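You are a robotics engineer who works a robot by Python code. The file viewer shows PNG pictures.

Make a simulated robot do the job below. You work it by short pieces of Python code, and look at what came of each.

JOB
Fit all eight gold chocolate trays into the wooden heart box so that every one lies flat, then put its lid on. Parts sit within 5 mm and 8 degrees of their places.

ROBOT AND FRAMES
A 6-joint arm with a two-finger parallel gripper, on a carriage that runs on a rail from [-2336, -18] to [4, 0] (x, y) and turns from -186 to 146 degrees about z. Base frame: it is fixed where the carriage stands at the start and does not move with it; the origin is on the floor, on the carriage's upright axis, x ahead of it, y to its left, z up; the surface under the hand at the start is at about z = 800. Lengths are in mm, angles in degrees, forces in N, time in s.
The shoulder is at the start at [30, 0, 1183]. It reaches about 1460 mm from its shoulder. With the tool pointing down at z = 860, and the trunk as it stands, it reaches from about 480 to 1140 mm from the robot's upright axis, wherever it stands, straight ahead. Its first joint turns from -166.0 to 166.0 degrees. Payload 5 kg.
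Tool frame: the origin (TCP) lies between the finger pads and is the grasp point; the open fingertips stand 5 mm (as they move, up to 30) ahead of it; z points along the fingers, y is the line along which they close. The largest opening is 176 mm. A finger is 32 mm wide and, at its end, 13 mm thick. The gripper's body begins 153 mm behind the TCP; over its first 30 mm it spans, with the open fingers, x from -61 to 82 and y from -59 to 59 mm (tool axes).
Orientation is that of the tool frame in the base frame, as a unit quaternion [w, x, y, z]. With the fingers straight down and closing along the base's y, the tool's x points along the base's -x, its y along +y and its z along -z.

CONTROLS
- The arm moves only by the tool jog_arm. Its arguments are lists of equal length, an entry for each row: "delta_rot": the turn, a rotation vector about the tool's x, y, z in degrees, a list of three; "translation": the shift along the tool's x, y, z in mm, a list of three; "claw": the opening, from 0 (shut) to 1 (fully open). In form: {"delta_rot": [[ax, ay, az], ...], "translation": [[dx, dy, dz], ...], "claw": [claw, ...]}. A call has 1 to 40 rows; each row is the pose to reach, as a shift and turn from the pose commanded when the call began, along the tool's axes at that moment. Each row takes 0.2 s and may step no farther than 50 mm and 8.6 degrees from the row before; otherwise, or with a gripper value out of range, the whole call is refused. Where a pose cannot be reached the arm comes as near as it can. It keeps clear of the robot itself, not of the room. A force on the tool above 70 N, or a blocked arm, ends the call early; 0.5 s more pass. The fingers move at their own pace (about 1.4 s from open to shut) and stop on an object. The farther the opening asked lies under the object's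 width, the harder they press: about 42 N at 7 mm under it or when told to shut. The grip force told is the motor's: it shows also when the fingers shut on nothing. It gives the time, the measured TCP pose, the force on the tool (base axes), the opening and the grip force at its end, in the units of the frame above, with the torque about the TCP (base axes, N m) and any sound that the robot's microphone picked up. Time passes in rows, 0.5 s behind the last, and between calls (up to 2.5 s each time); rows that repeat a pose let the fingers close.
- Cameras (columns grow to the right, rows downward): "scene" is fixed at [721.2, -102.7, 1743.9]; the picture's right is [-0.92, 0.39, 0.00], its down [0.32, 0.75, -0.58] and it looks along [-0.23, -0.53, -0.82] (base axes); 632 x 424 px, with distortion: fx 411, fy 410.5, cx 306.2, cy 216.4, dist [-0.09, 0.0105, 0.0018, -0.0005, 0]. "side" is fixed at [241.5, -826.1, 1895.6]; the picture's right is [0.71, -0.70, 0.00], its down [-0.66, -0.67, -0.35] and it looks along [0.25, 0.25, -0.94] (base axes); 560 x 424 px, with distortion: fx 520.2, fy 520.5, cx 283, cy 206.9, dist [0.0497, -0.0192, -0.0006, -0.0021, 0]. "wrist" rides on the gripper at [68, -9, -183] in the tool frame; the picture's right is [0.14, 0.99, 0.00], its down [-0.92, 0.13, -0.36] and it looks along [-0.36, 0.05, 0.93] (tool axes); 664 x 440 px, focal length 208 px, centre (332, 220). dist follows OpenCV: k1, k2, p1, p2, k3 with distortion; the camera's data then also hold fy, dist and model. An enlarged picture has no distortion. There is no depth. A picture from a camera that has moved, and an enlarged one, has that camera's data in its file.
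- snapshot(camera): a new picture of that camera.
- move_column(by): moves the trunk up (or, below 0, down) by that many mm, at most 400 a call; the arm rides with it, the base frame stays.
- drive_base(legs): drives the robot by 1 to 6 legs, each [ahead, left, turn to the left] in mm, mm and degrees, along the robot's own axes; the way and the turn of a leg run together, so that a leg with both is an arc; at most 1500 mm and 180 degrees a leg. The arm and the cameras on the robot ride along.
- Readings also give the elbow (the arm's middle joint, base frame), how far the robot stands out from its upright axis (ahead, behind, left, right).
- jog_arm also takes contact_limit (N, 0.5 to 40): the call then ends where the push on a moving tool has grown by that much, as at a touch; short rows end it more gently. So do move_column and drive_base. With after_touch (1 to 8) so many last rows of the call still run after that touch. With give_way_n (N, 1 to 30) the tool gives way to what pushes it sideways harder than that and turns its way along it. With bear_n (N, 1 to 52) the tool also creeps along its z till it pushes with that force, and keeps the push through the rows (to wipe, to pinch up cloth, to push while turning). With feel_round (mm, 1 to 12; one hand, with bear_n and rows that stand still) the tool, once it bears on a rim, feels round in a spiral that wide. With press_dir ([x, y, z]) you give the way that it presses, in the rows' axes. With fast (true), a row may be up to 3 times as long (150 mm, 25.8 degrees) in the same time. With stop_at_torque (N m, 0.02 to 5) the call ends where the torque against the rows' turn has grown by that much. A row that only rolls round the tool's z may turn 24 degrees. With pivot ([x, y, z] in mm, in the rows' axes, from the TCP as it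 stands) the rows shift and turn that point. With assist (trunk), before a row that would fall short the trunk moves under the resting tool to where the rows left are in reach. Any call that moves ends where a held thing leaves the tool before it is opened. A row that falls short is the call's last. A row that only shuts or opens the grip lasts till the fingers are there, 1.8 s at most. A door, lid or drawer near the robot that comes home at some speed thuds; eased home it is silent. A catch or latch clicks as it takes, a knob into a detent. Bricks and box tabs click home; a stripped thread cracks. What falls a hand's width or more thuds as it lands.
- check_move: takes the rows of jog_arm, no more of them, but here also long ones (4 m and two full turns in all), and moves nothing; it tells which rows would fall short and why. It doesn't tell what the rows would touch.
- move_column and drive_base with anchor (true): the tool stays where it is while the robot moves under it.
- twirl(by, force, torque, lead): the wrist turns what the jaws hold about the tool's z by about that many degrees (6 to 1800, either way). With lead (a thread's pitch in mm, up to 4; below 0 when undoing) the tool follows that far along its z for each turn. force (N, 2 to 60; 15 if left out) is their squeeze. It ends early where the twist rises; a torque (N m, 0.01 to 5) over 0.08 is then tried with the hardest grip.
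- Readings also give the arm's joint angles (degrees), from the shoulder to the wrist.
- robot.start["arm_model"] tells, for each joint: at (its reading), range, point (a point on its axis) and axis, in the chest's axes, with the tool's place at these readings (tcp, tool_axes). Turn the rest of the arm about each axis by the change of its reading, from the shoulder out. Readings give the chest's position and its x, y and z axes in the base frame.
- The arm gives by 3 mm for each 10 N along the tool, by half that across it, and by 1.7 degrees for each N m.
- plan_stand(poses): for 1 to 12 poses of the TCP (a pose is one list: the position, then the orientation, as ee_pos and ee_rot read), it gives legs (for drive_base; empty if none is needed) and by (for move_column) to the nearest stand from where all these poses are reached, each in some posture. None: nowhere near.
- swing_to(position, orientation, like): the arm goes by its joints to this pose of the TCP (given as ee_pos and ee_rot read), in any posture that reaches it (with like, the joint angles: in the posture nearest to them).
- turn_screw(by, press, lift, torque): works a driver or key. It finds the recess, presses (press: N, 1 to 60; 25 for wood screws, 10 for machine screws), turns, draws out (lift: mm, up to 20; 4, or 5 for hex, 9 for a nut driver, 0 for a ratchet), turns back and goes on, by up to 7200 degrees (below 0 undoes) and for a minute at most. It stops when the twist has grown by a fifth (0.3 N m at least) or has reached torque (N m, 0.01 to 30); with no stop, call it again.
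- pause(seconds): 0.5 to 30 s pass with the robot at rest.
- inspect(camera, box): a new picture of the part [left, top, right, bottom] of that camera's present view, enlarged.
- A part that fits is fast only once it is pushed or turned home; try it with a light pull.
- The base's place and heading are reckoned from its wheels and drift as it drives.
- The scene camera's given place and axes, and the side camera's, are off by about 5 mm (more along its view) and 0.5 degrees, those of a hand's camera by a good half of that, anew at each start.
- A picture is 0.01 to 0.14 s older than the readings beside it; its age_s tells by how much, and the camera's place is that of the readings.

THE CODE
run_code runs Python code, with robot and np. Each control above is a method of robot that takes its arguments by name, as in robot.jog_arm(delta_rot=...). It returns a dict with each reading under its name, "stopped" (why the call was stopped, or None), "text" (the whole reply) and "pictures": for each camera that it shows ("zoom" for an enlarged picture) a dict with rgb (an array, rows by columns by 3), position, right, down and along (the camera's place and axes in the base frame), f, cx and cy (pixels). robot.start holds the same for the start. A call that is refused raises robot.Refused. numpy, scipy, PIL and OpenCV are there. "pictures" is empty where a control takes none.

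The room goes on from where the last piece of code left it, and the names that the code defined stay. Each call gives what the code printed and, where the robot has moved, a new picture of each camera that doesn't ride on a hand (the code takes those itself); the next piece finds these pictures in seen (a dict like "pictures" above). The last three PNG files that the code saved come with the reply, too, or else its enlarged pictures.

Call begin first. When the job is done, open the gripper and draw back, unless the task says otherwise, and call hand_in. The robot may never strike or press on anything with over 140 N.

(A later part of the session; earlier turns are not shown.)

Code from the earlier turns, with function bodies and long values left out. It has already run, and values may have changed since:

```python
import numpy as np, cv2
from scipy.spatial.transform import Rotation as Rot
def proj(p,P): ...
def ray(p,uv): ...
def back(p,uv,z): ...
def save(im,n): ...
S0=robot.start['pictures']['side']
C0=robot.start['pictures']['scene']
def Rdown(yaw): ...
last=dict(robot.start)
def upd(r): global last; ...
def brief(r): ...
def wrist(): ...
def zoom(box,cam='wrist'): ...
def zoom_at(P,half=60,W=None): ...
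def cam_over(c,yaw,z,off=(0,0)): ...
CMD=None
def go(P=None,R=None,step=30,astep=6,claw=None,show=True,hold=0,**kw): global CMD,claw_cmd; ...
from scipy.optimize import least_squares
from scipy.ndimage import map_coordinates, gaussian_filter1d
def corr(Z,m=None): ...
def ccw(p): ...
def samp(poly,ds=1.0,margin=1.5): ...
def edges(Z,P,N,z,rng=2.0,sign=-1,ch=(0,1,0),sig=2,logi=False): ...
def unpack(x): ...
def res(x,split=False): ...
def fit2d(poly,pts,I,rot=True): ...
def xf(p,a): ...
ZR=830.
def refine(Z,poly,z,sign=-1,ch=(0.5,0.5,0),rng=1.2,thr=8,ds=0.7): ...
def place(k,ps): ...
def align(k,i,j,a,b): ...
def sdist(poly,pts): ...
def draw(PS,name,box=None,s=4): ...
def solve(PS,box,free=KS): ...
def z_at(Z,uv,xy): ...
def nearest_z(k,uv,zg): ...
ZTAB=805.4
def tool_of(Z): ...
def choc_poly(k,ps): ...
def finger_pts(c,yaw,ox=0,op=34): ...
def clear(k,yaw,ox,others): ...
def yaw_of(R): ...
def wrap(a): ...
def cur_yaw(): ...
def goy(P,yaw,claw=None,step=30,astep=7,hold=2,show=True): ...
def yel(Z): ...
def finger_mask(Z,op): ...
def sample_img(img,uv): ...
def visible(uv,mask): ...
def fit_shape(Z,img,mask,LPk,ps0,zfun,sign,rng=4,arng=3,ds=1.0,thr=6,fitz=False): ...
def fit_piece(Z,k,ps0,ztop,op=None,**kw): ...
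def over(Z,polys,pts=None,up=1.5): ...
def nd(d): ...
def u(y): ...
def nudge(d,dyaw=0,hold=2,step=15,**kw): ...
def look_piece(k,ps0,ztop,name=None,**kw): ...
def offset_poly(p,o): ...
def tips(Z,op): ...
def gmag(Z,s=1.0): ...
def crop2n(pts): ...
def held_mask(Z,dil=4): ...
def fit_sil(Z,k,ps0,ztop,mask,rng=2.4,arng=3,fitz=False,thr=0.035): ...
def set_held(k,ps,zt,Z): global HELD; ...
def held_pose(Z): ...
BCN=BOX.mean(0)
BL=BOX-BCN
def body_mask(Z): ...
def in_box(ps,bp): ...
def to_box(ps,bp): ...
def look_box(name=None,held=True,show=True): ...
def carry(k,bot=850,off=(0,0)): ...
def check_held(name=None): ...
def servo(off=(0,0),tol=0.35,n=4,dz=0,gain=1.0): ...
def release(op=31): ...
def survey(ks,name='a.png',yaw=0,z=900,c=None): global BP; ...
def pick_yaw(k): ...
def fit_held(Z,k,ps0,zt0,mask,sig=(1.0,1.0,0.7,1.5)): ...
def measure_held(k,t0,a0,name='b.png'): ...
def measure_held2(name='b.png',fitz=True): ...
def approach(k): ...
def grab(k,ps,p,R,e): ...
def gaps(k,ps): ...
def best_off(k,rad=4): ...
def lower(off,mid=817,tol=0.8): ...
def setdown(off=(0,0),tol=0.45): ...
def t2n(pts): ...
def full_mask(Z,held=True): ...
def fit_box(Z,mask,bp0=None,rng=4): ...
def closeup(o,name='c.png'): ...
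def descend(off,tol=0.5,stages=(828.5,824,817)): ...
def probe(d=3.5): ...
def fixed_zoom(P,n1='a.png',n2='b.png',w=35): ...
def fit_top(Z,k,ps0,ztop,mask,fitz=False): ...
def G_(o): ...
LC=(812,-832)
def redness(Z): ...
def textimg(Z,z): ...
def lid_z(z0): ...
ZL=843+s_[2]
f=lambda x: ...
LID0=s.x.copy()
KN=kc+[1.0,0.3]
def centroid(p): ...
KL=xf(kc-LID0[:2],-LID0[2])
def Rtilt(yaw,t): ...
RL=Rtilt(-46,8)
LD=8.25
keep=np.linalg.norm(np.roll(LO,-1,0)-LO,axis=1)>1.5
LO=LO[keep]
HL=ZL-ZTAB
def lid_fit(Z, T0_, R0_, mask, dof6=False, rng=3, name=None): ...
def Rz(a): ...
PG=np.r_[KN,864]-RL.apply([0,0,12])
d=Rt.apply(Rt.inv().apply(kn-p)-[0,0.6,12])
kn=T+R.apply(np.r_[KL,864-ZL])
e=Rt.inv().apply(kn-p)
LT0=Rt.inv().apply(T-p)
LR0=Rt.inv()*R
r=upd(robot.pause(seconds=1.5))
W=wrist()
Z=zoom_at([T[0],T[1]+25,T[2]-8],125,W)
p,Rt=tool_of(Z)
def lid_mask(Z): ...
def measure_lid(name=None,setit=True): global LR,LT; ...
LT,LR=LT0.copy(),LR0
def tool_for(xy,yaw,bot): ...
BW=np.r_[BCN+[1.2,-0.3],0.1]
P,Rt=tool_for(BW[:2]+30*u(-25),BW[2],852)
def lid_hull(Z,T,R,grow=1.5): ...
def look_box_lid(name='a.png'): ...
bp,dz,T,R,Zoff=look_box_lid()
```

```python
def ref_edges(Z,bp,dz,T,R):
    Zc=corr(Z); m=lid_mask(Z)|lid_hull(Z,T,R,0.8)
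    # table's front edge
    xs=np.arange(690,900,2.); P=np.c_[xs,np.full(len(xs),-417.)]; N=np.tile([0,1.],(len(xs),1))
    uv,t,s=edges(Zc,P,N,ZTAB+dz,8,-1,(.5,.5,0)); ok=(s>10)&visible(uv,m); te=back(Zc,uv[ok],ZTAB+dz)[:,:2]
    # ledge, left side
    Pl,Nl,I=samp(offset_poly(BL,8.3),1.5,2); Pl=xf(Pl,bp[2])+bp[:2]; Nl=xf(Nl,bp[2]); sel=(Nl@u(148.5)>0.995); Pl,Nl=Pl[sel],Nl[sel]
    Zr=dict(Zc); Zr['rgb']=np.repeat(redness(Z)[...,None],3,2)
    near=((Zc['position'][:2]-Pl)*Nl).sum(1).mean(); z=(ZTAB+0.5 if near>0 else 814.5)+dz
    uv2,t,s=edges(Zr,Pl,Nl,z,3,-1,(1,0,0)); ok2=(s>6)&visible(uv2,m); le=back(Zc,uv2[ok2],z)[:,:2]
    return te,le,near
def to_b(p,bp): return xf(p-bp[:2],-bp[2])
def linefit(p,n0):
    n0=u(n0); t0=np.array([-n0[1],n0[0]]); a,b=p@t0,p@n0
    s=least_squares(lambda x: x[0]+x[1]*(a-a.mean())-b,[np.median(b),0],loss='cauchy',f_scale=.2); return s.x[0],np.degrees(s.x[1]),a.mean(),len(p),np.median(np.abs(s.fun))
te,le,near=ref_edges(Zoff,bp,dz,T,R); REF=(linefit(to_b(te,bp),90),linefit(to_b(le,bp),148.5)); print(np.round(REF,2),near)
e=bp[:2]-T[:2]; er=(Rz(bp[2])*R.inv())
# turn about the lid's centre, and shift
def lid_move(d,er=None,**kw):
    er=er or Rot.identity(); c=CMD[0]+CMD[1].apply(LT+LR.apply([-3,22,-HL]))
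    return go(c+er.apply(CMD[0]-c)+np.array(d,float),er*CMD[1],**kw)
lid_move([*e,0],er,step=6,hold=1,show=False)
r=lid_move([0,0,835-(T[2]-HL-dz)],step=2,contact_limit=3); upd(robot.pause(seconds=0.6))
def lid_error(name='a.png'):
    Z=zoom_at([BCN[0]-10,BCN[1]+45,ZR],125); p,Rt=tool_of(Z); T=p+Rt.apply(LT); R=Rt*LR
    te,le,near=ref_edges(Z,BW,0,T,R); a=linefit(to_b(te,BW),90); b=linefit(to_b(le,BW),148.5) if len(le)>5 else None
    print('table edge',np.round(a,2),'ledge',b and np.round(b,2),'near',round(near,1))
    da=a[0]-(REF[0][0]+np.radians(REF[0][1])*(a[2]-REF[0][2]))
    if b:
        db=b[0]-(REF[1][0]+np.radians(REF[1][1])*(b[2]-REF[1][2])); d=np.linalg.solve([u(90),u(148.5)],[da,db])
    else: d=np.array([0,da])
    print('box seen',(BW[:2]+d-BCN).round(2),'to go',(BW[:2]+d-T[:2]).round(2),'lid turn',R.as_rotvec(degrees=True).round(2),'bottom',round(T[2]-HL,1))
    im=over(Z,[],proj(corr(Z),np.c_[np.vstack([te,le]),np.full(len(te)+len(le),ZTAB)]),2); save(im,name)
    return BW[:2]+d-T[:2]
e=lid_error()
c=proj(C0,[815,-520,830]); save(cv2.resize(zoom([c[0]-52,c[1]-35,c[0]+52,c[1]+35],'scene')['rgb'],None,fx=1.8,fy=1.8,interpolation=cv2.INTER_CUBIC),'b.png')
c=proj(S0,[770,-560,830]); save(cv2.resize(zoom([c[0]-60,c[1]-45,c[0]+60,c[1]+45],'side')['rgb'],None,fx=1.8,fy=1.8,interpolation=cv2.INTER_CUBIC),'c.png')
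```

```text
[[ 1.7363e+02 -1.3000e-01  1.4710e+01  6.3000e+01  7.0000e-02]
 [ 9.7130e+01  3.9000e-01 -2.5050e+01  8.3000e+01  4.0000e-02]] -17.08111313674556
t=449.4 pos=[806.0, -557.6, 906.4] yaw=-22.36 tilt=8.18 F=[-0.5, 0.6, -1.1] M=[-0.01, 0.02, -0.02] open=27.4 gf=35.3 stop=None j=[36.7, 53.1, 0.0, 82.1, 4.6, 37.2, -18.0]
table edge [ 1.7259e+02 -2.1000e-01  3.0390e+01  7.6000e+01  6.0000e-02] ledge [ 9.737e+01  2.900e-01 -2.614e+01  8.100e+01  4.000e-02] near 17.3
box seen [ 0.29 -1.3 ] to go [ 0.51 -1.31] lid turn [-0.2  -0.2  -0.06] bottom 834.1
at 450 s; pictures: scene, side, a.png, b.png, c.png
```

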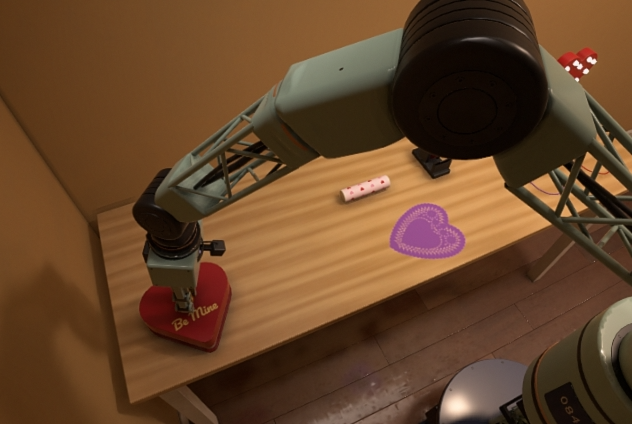

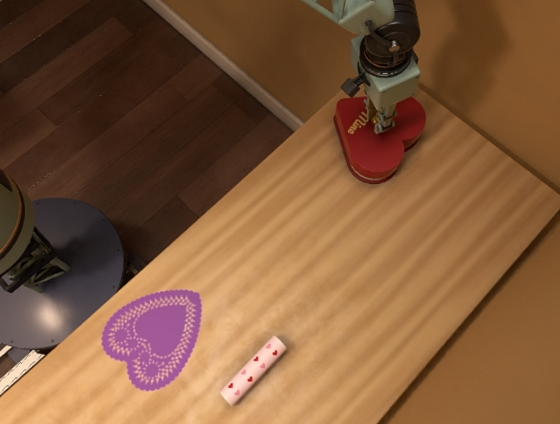

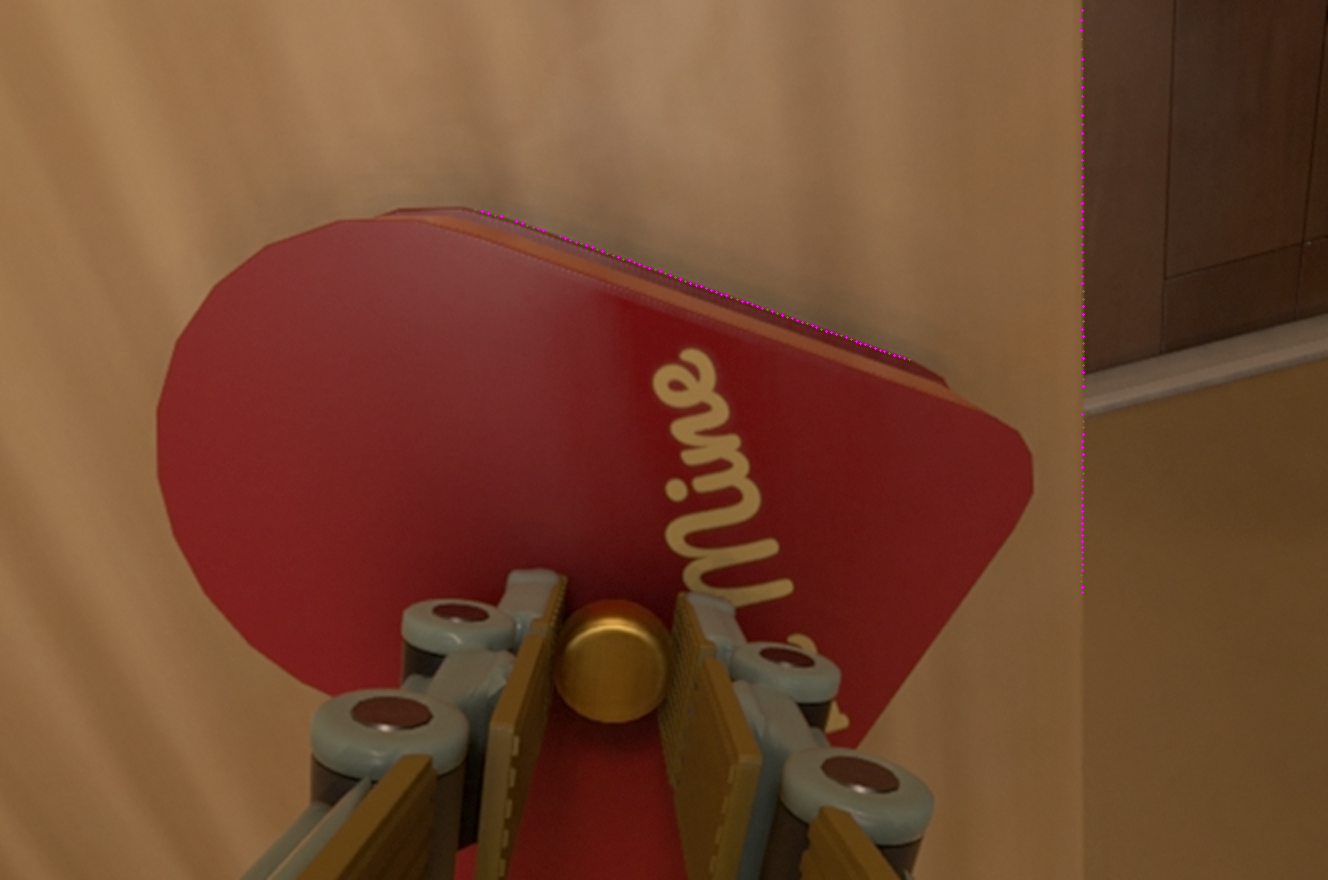

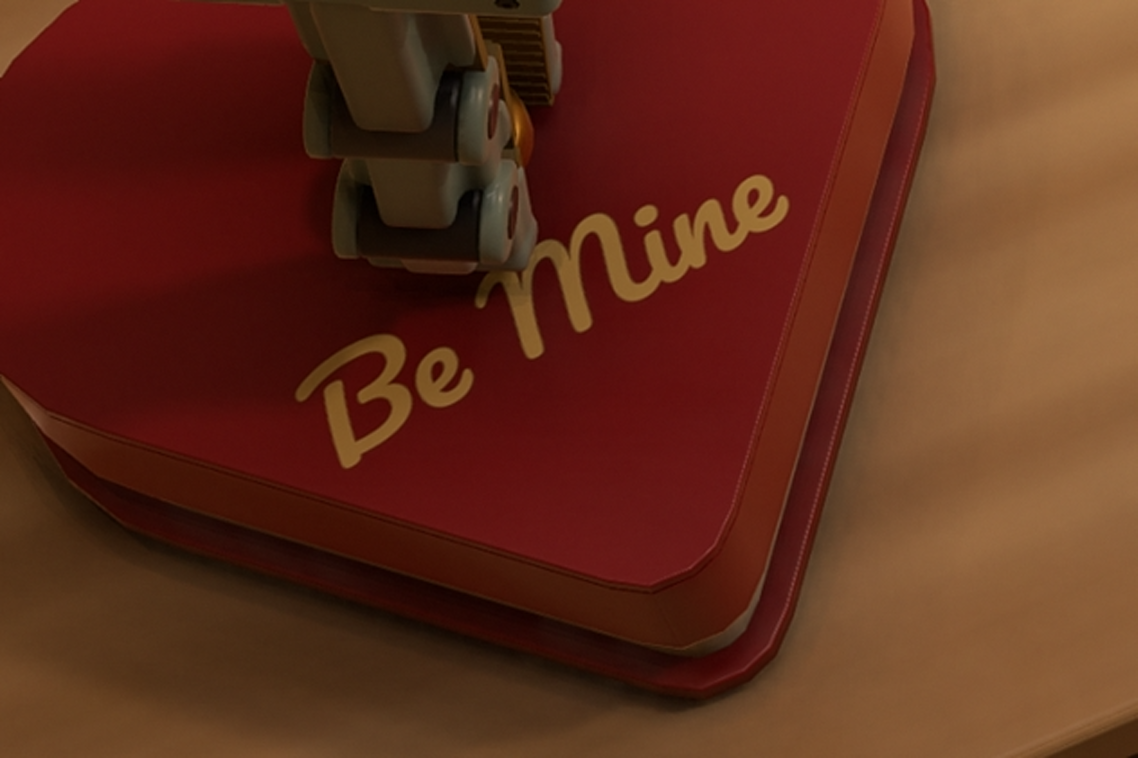

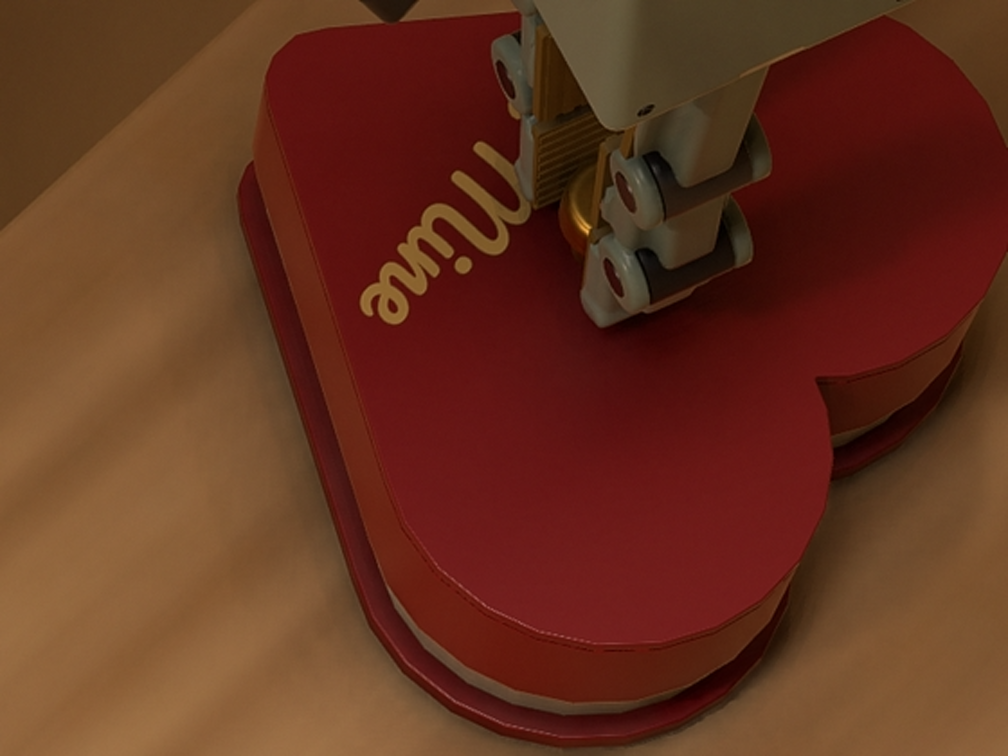

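```python
for i in range(3):
    if np.linalg.norm(e)<0.6: break
    lid_move([*(e*0.8),-0.5],hold=2,show=False); e=lid_error()
r=lid_move([0,0,-24],step=1.2,contact_limit=4); r=upd(robot.pause(seconds=0.8)); print(brief(r)); print(r['text'][-200:])
p,Rt=tool_of(wrist()); print('bottom',(p+Rt.apply(LT))[2]-HL)
def lid_views():
    c=proj(C0,[815,-520,830]); save(cv2.resize(zoom([c[0]-52,c[1]-35,c[0]+52,c[1]+35],'scene')['rgb'],None,fx=1.8,fy=1.8,interpolation=cv2.INTER_CUBIC),'b.png')
    c=proj(S0,[770,-560,830]); save(cv2.resize(zoom([c[0]-60,c[1]-45,c[0]+60,c[1]+45],'side')['rgb'],None,fx=1.8,fy=1.8,interpolation=cv2.INTER_CUBIC),'c.png')
lid_views()
```

```text
table edge [ 1.7244e+02 -4.1000e-01  3.8080e+01  6.8000e+01  2.0000e-02] ledge [ 9.739e+01  2.400e-01 -3.373e+01  6.800e+01  4.000e-02] near 16.3
box seen [ 0.13 -1.44] to go [-0.18  0.08] lid turn [-0.16 -0.28 -0.04] bottom 833.4
t=454.9 pos=[806.5, -558.7, 886.4] yaw=-22.11 tilt=8.34 F=[0.1, 0.5, -0.8] M=[0.06, -0.01, 0.02] open=27.4 gf=35.9 stop=stopped in row 18: the force on the tool changed by as much as was asked; the commanded pose now lies on the row's line, as far along as the tool got j=[36.6, 54.3, 0.0, 82.1, 4.4, 35.8, -17.9]
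t=455.7 pos=[806.5, -558.7, 886.1] yaw=-22.11 tilt=8.34 F=[1.0, -0.3, -1.7] M=[0.03, 0.0, -0.04] open=27.4 gf=35.2 stop=None j=[36.6, 54.3, 0.0, 82.2, 4.3, 35.7, -17.9]
up): [-150.0, 200.0]
robot x, y, heading: [0.3, 0.1, -0.2]
stands out: [846.0, 2567.0, 351.0, 621.0]
chest position: [0.3, -1.2, 1183.2]
chest axes: [[1.0, 0.0, 0.0], [0.0, 1.0, 0.0], [0.0, 0.0, 1.0]]
bottom 816.2074215568281
at 456 s; pictures: scene, side, a.png, b.png, c.png
```

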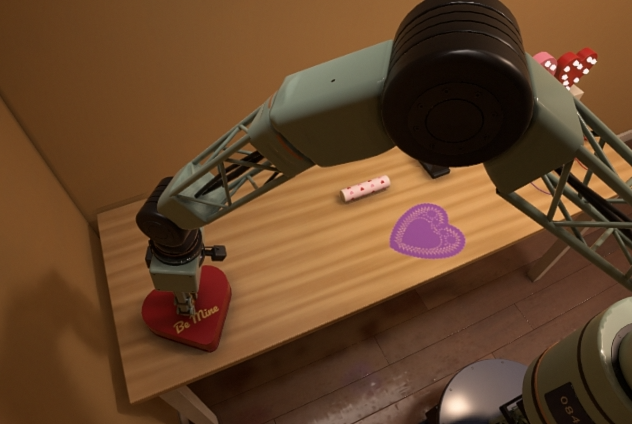

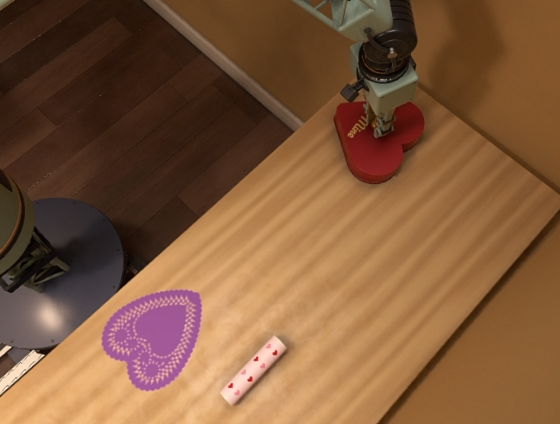

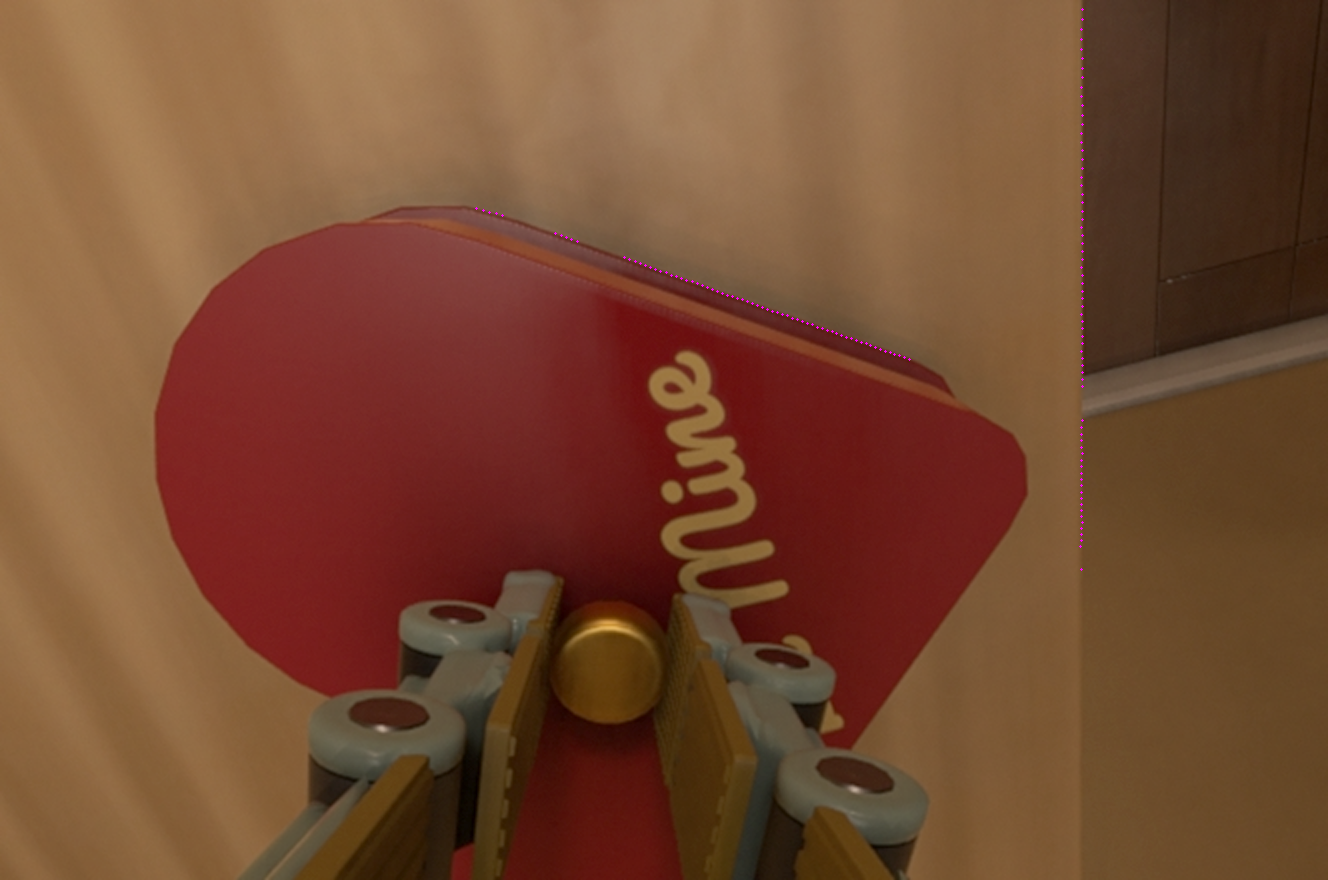

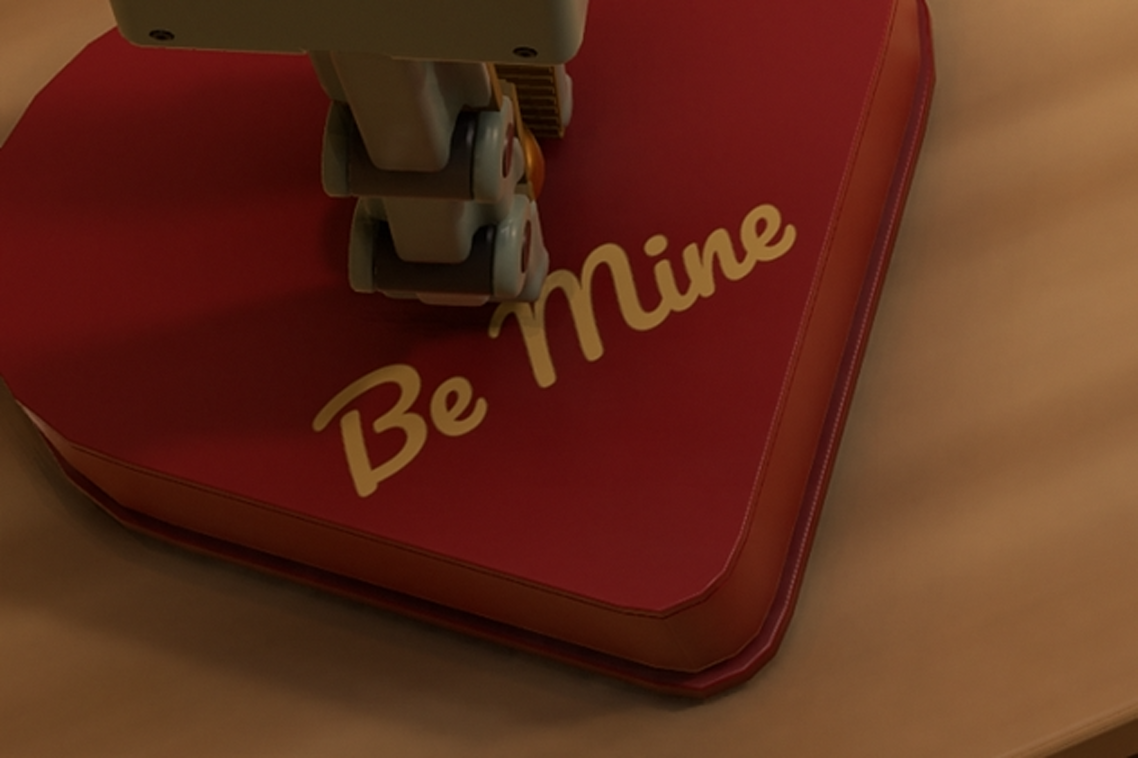

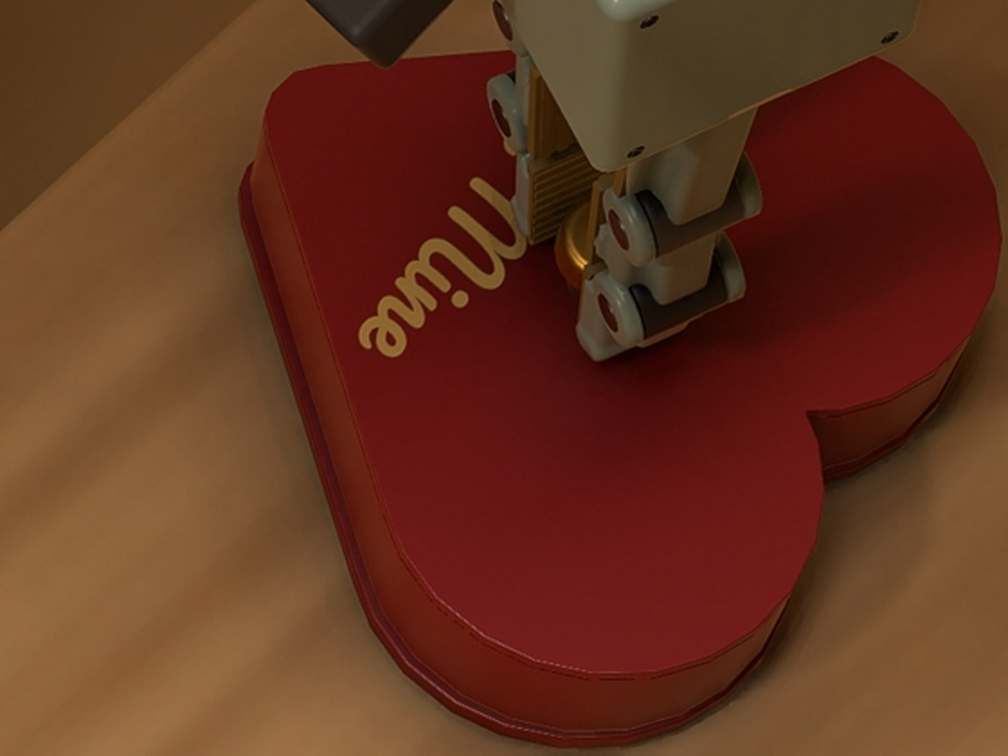

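```python
for i in range(3):
    r=lid_move([0,0,-4],step=1.5,hold=4)
    p,Rt=tool_of(wrist()); print('   bottom',round((p+Rt.apply(LT))[2]-HL,1),[l for l in r['text'].split('\n') if 'sound' in l or 'heard' in l or 'click' in l])
    if r['contact_force'][2]>17: break
n=i+1
lid_views()
r=lid_move([0,0,4*n-1],step=2,hold=3)
```

```text
t=457.1 pos=[805.7, -558.5, 885.8] yaw=-22.08 tilt=8.41 F=[-0.7, 2.0, 2.7] M=[-0.21, 0.04, -0.04] open=27.4 gf=35.2 stop=None j=[36.5, 54.3, 0.0, 82.4, 3.8, 35.2, -17.4]
   bottom 814.2 []
t=458.6 pos=[805.6, -558.4, 885.3] yaw=-21.98 tilt=8.49 F=[0.9, 5.0, 8.2] M=[-0.08, 0.04, 0.02] open=27.4 gf=35.3 stop=None j=[36.5, 54.4, 0.0, 82.4, 4.0, 35.1, -17.6]
   bottom 814.7 []
t=460.1 pos=[805.3, -557.1, 884.0] yaw=-21.99 tilt=8.58 F=[0.2, 4.8, 17.9] M=[-0.01, 0.04, 0.04] open=27.4 gf=35.2 stop=None j=[36.6, 54.4, 0.0, 82.4, 4.4, 35.2, -18.0]
   bottom 815.0 []
t=462.0 pos=[807.4, -558.8, 884.2] yaw=-22.13 tilt=8.18 F=[-0.8, 1.5, -0.8] M=[0.1, 0.02, 0.01] open=27.4 gf=34.9 stop=None j=[36.7, 54.5, 0.0, 81.9, 4.6, 36.1, -18.2]
at 462 s; pictures: scene, side, b.png, c.png
```

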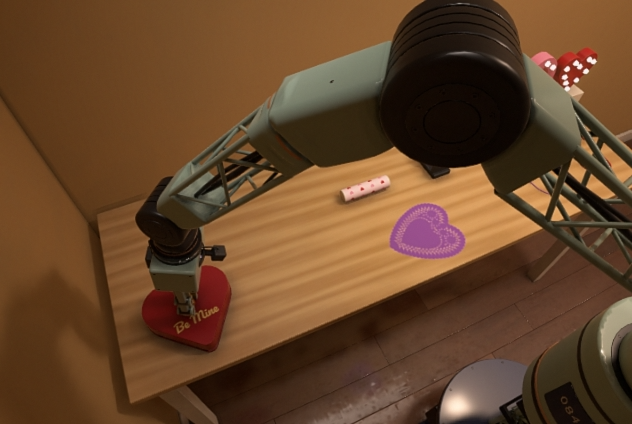

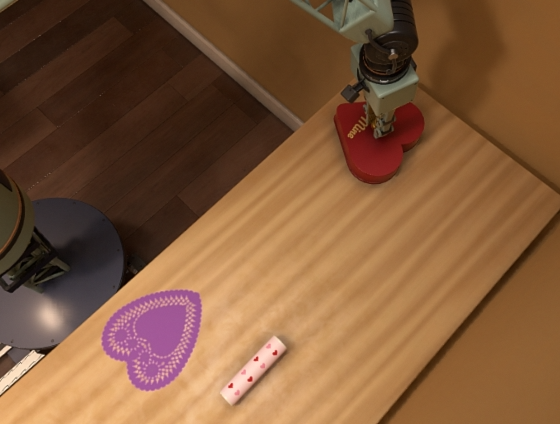

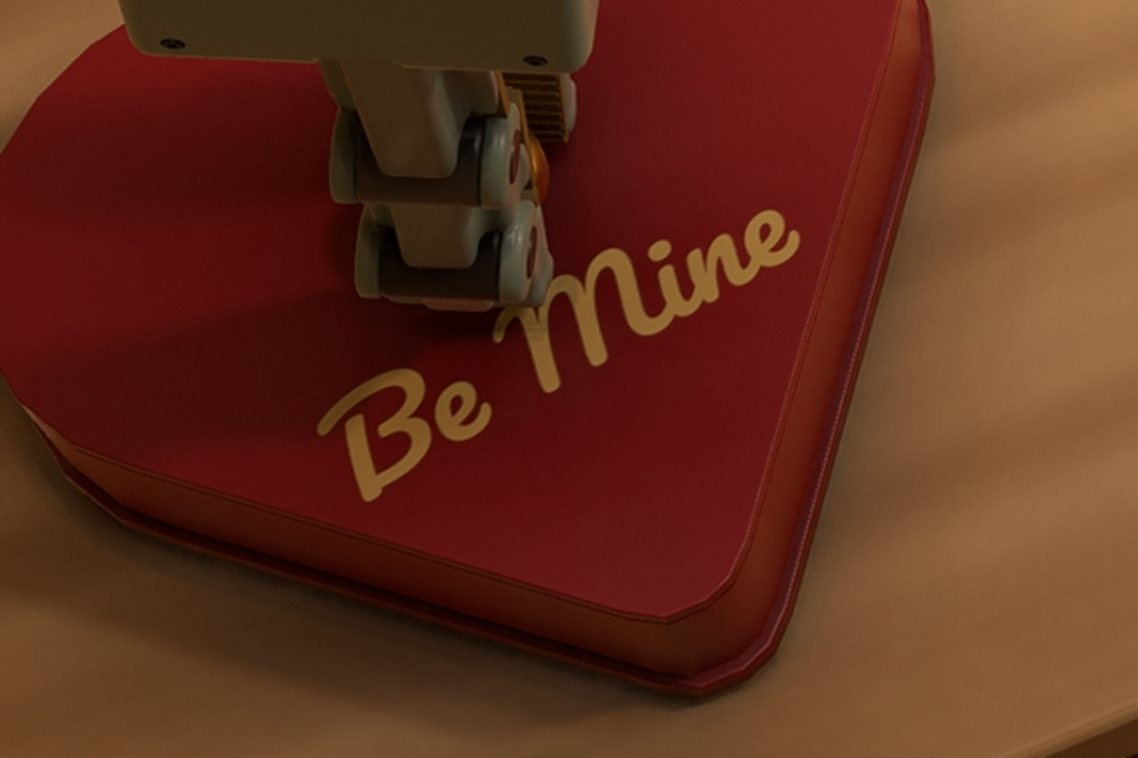

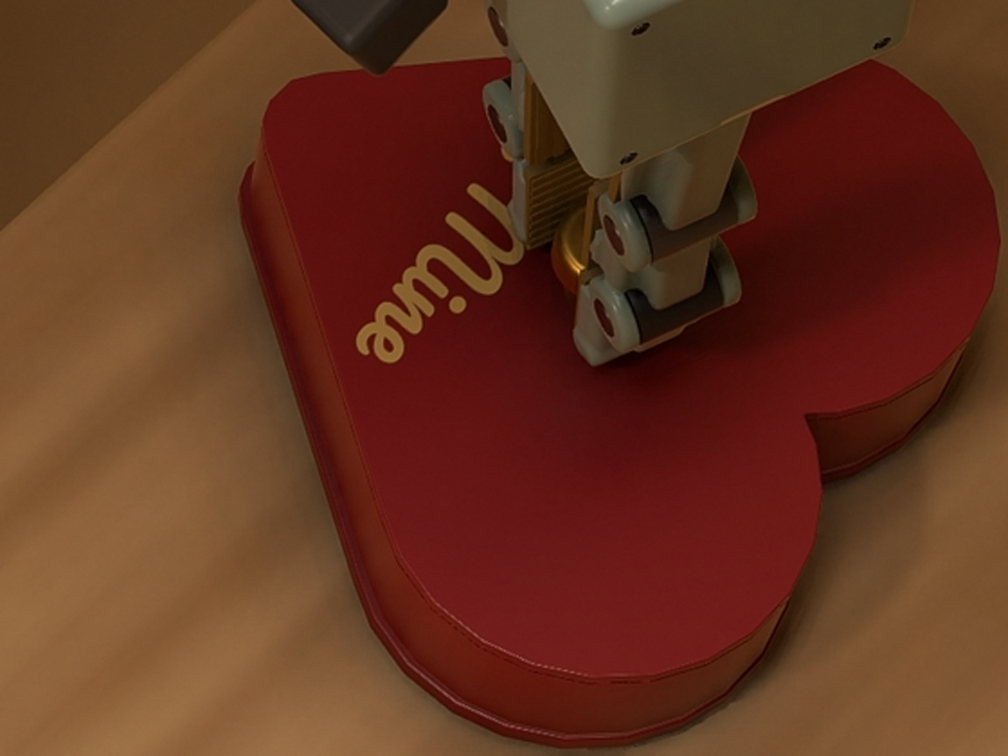

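```python
go(claw=50/176,hold=4)
nudge([-4,2,45],step=6,hold=0,show=False)
go([790,-560,965],Rdown(-22),step=15,astep=3,show=False)
go(cam_over(BCN+[-5,20],-22,965),claw=1.0,hold=6); upd(robot.pause(seconds=0.6))
Z=zoom_at([BCN[0]-3,BCN[1]+22,845],125)
T,R=lid_fit(Z,np.r_[BW[:2],815+HL],Rz(0.1),body_mask(Z)|finger_mask(Z,last['opening']),dof6=True,name='a.png')
print('lid top',T.round(1),'off box',(T[:2]-BW[:2]).round(1),'turn',R.as_rotvec(degrees=True).round(2))
go([560,-620,1060],Rdown(0),step=25,astep=4,hold=2); upd(robot.pause(seconds=1))
c=proj(C0,[825,-555,830]); save(cv2.resize(zoom([c[0]-72,c[1]-50,c[0]+72,c[1]+48],'scene')['rgb'],None,fx=1.8,fy=1.8,interpolation=cv2.INTER_CUBIC),'b.png')
W=wrist(); save(cv2.resize(np.clip(255*(zoom_at([*BCN+[0,20],830],125,W)['rgb']/255.)**0.7,0,255).astype(np.uint8),None,fx=1.7,fy=1.7,interpolation=cv2.INTER_CUBIC),'c.png')
```

```text
t=463.6 pos=[807.4, -558.9, 884.2] yaw=-22.13 tilt=8.18 F=[-0.2, 0.1, -0.2] M=[-0.02, 0.0, -0.01] open=50.0 gf=0.0 stop=None j=[36.7, 54.5, 0.0, 81.8, 4.6, 36.1, -18.2]
t=468.4 pos=[872.5, -586.8, 962.8] yaw=-21.90 tilt=0.26 F=[-0.4, -0.6, 0.6] M=[0.0, 0.04, 0.0] open=175.8 gf=0.0 stop=None j=[34.8, 60.5, 0.0, 55.6, 0.0, 64.2, -12.7]
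lid fit [ 0.75 -2.91  0.05 -0.12 -0.14 -0.  ] n 365 med 0.1
lid top [ 814.8 -591.5  852.5] off box [ 0.7 -2.9] turn [-0.12 -0.14  0.1 ]
t=472.3 pos=[559.5, -620.9, 1060.0] yaw=0.11 tilt=0.34 F=[0.5, -0.4, 0.2] M=[0.02, 0.01, -0.01] open=175.8 gf=0.0 stop=None j=[49.6, 37.7, 0.0, 93.4, 0.3, 49.1, -50.0]
at 473 s; pictures: scene, side, a.png, b.png, c.png
```

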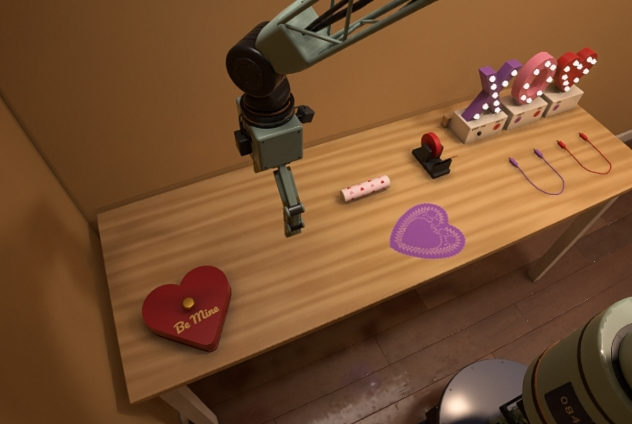

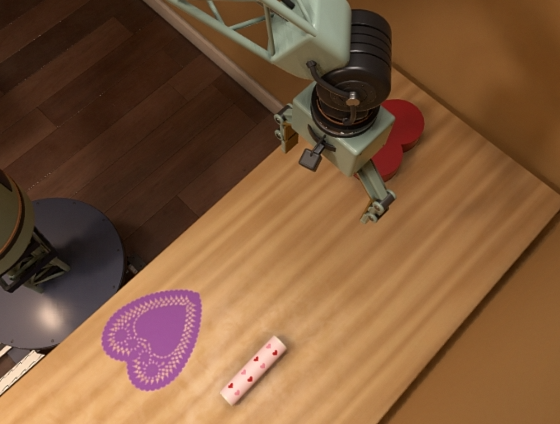

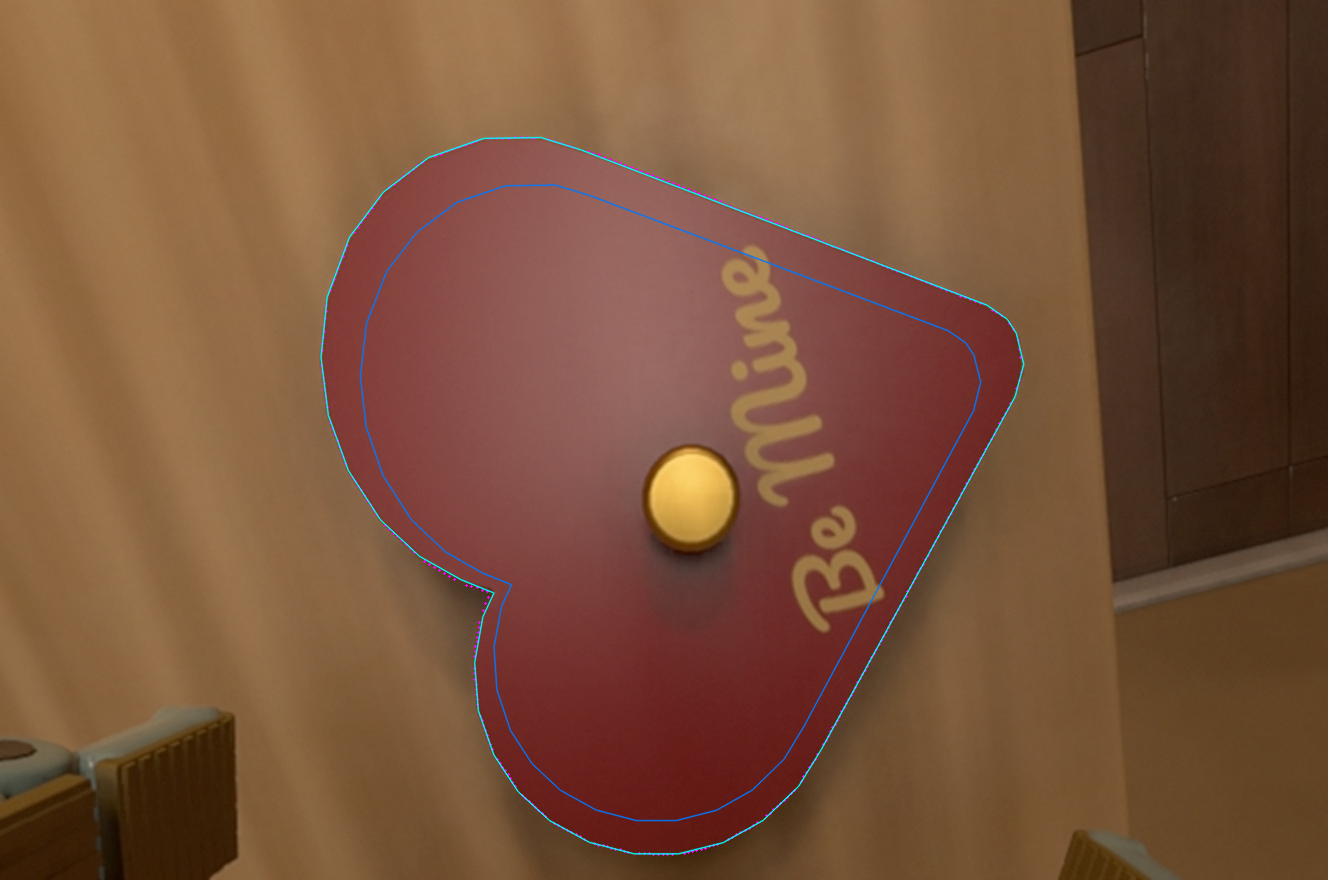

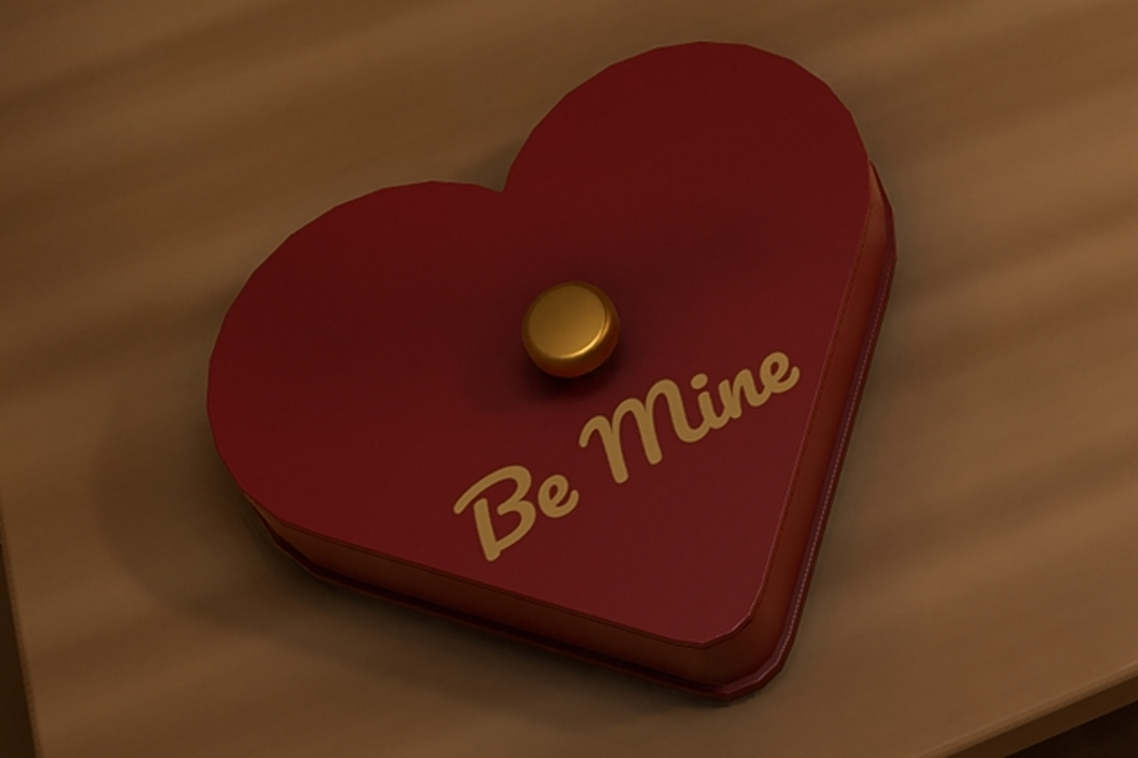

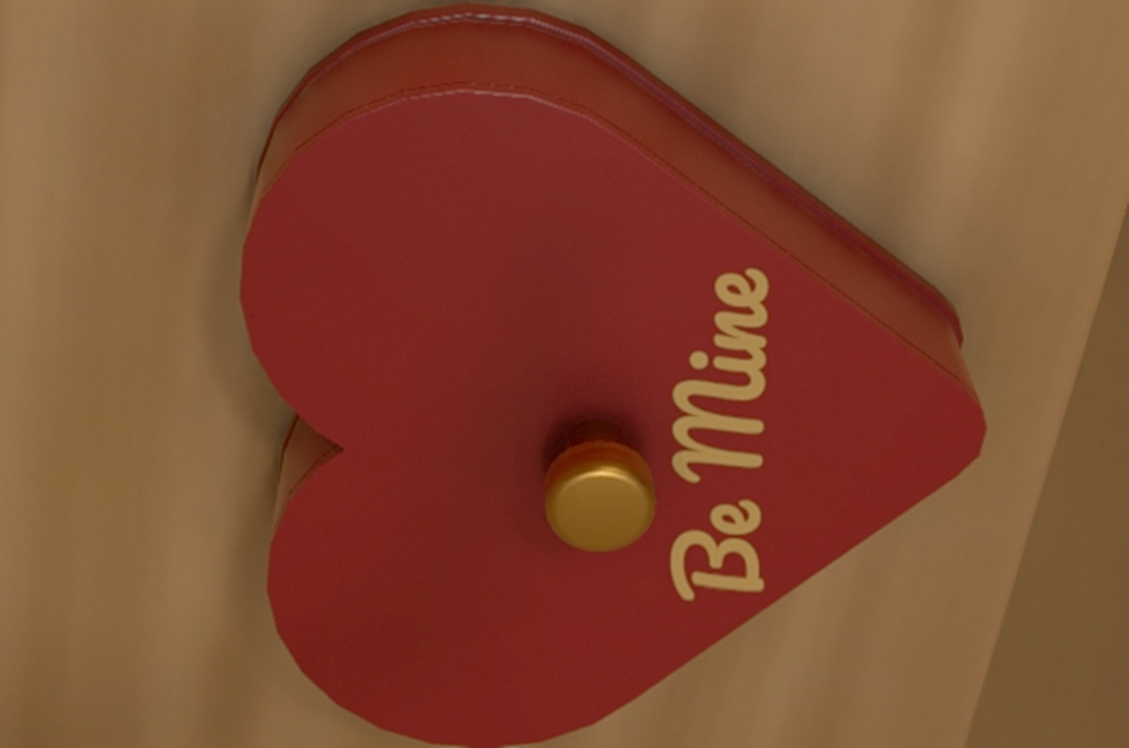

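Request:
hand_in()

```text
Handed in.
```

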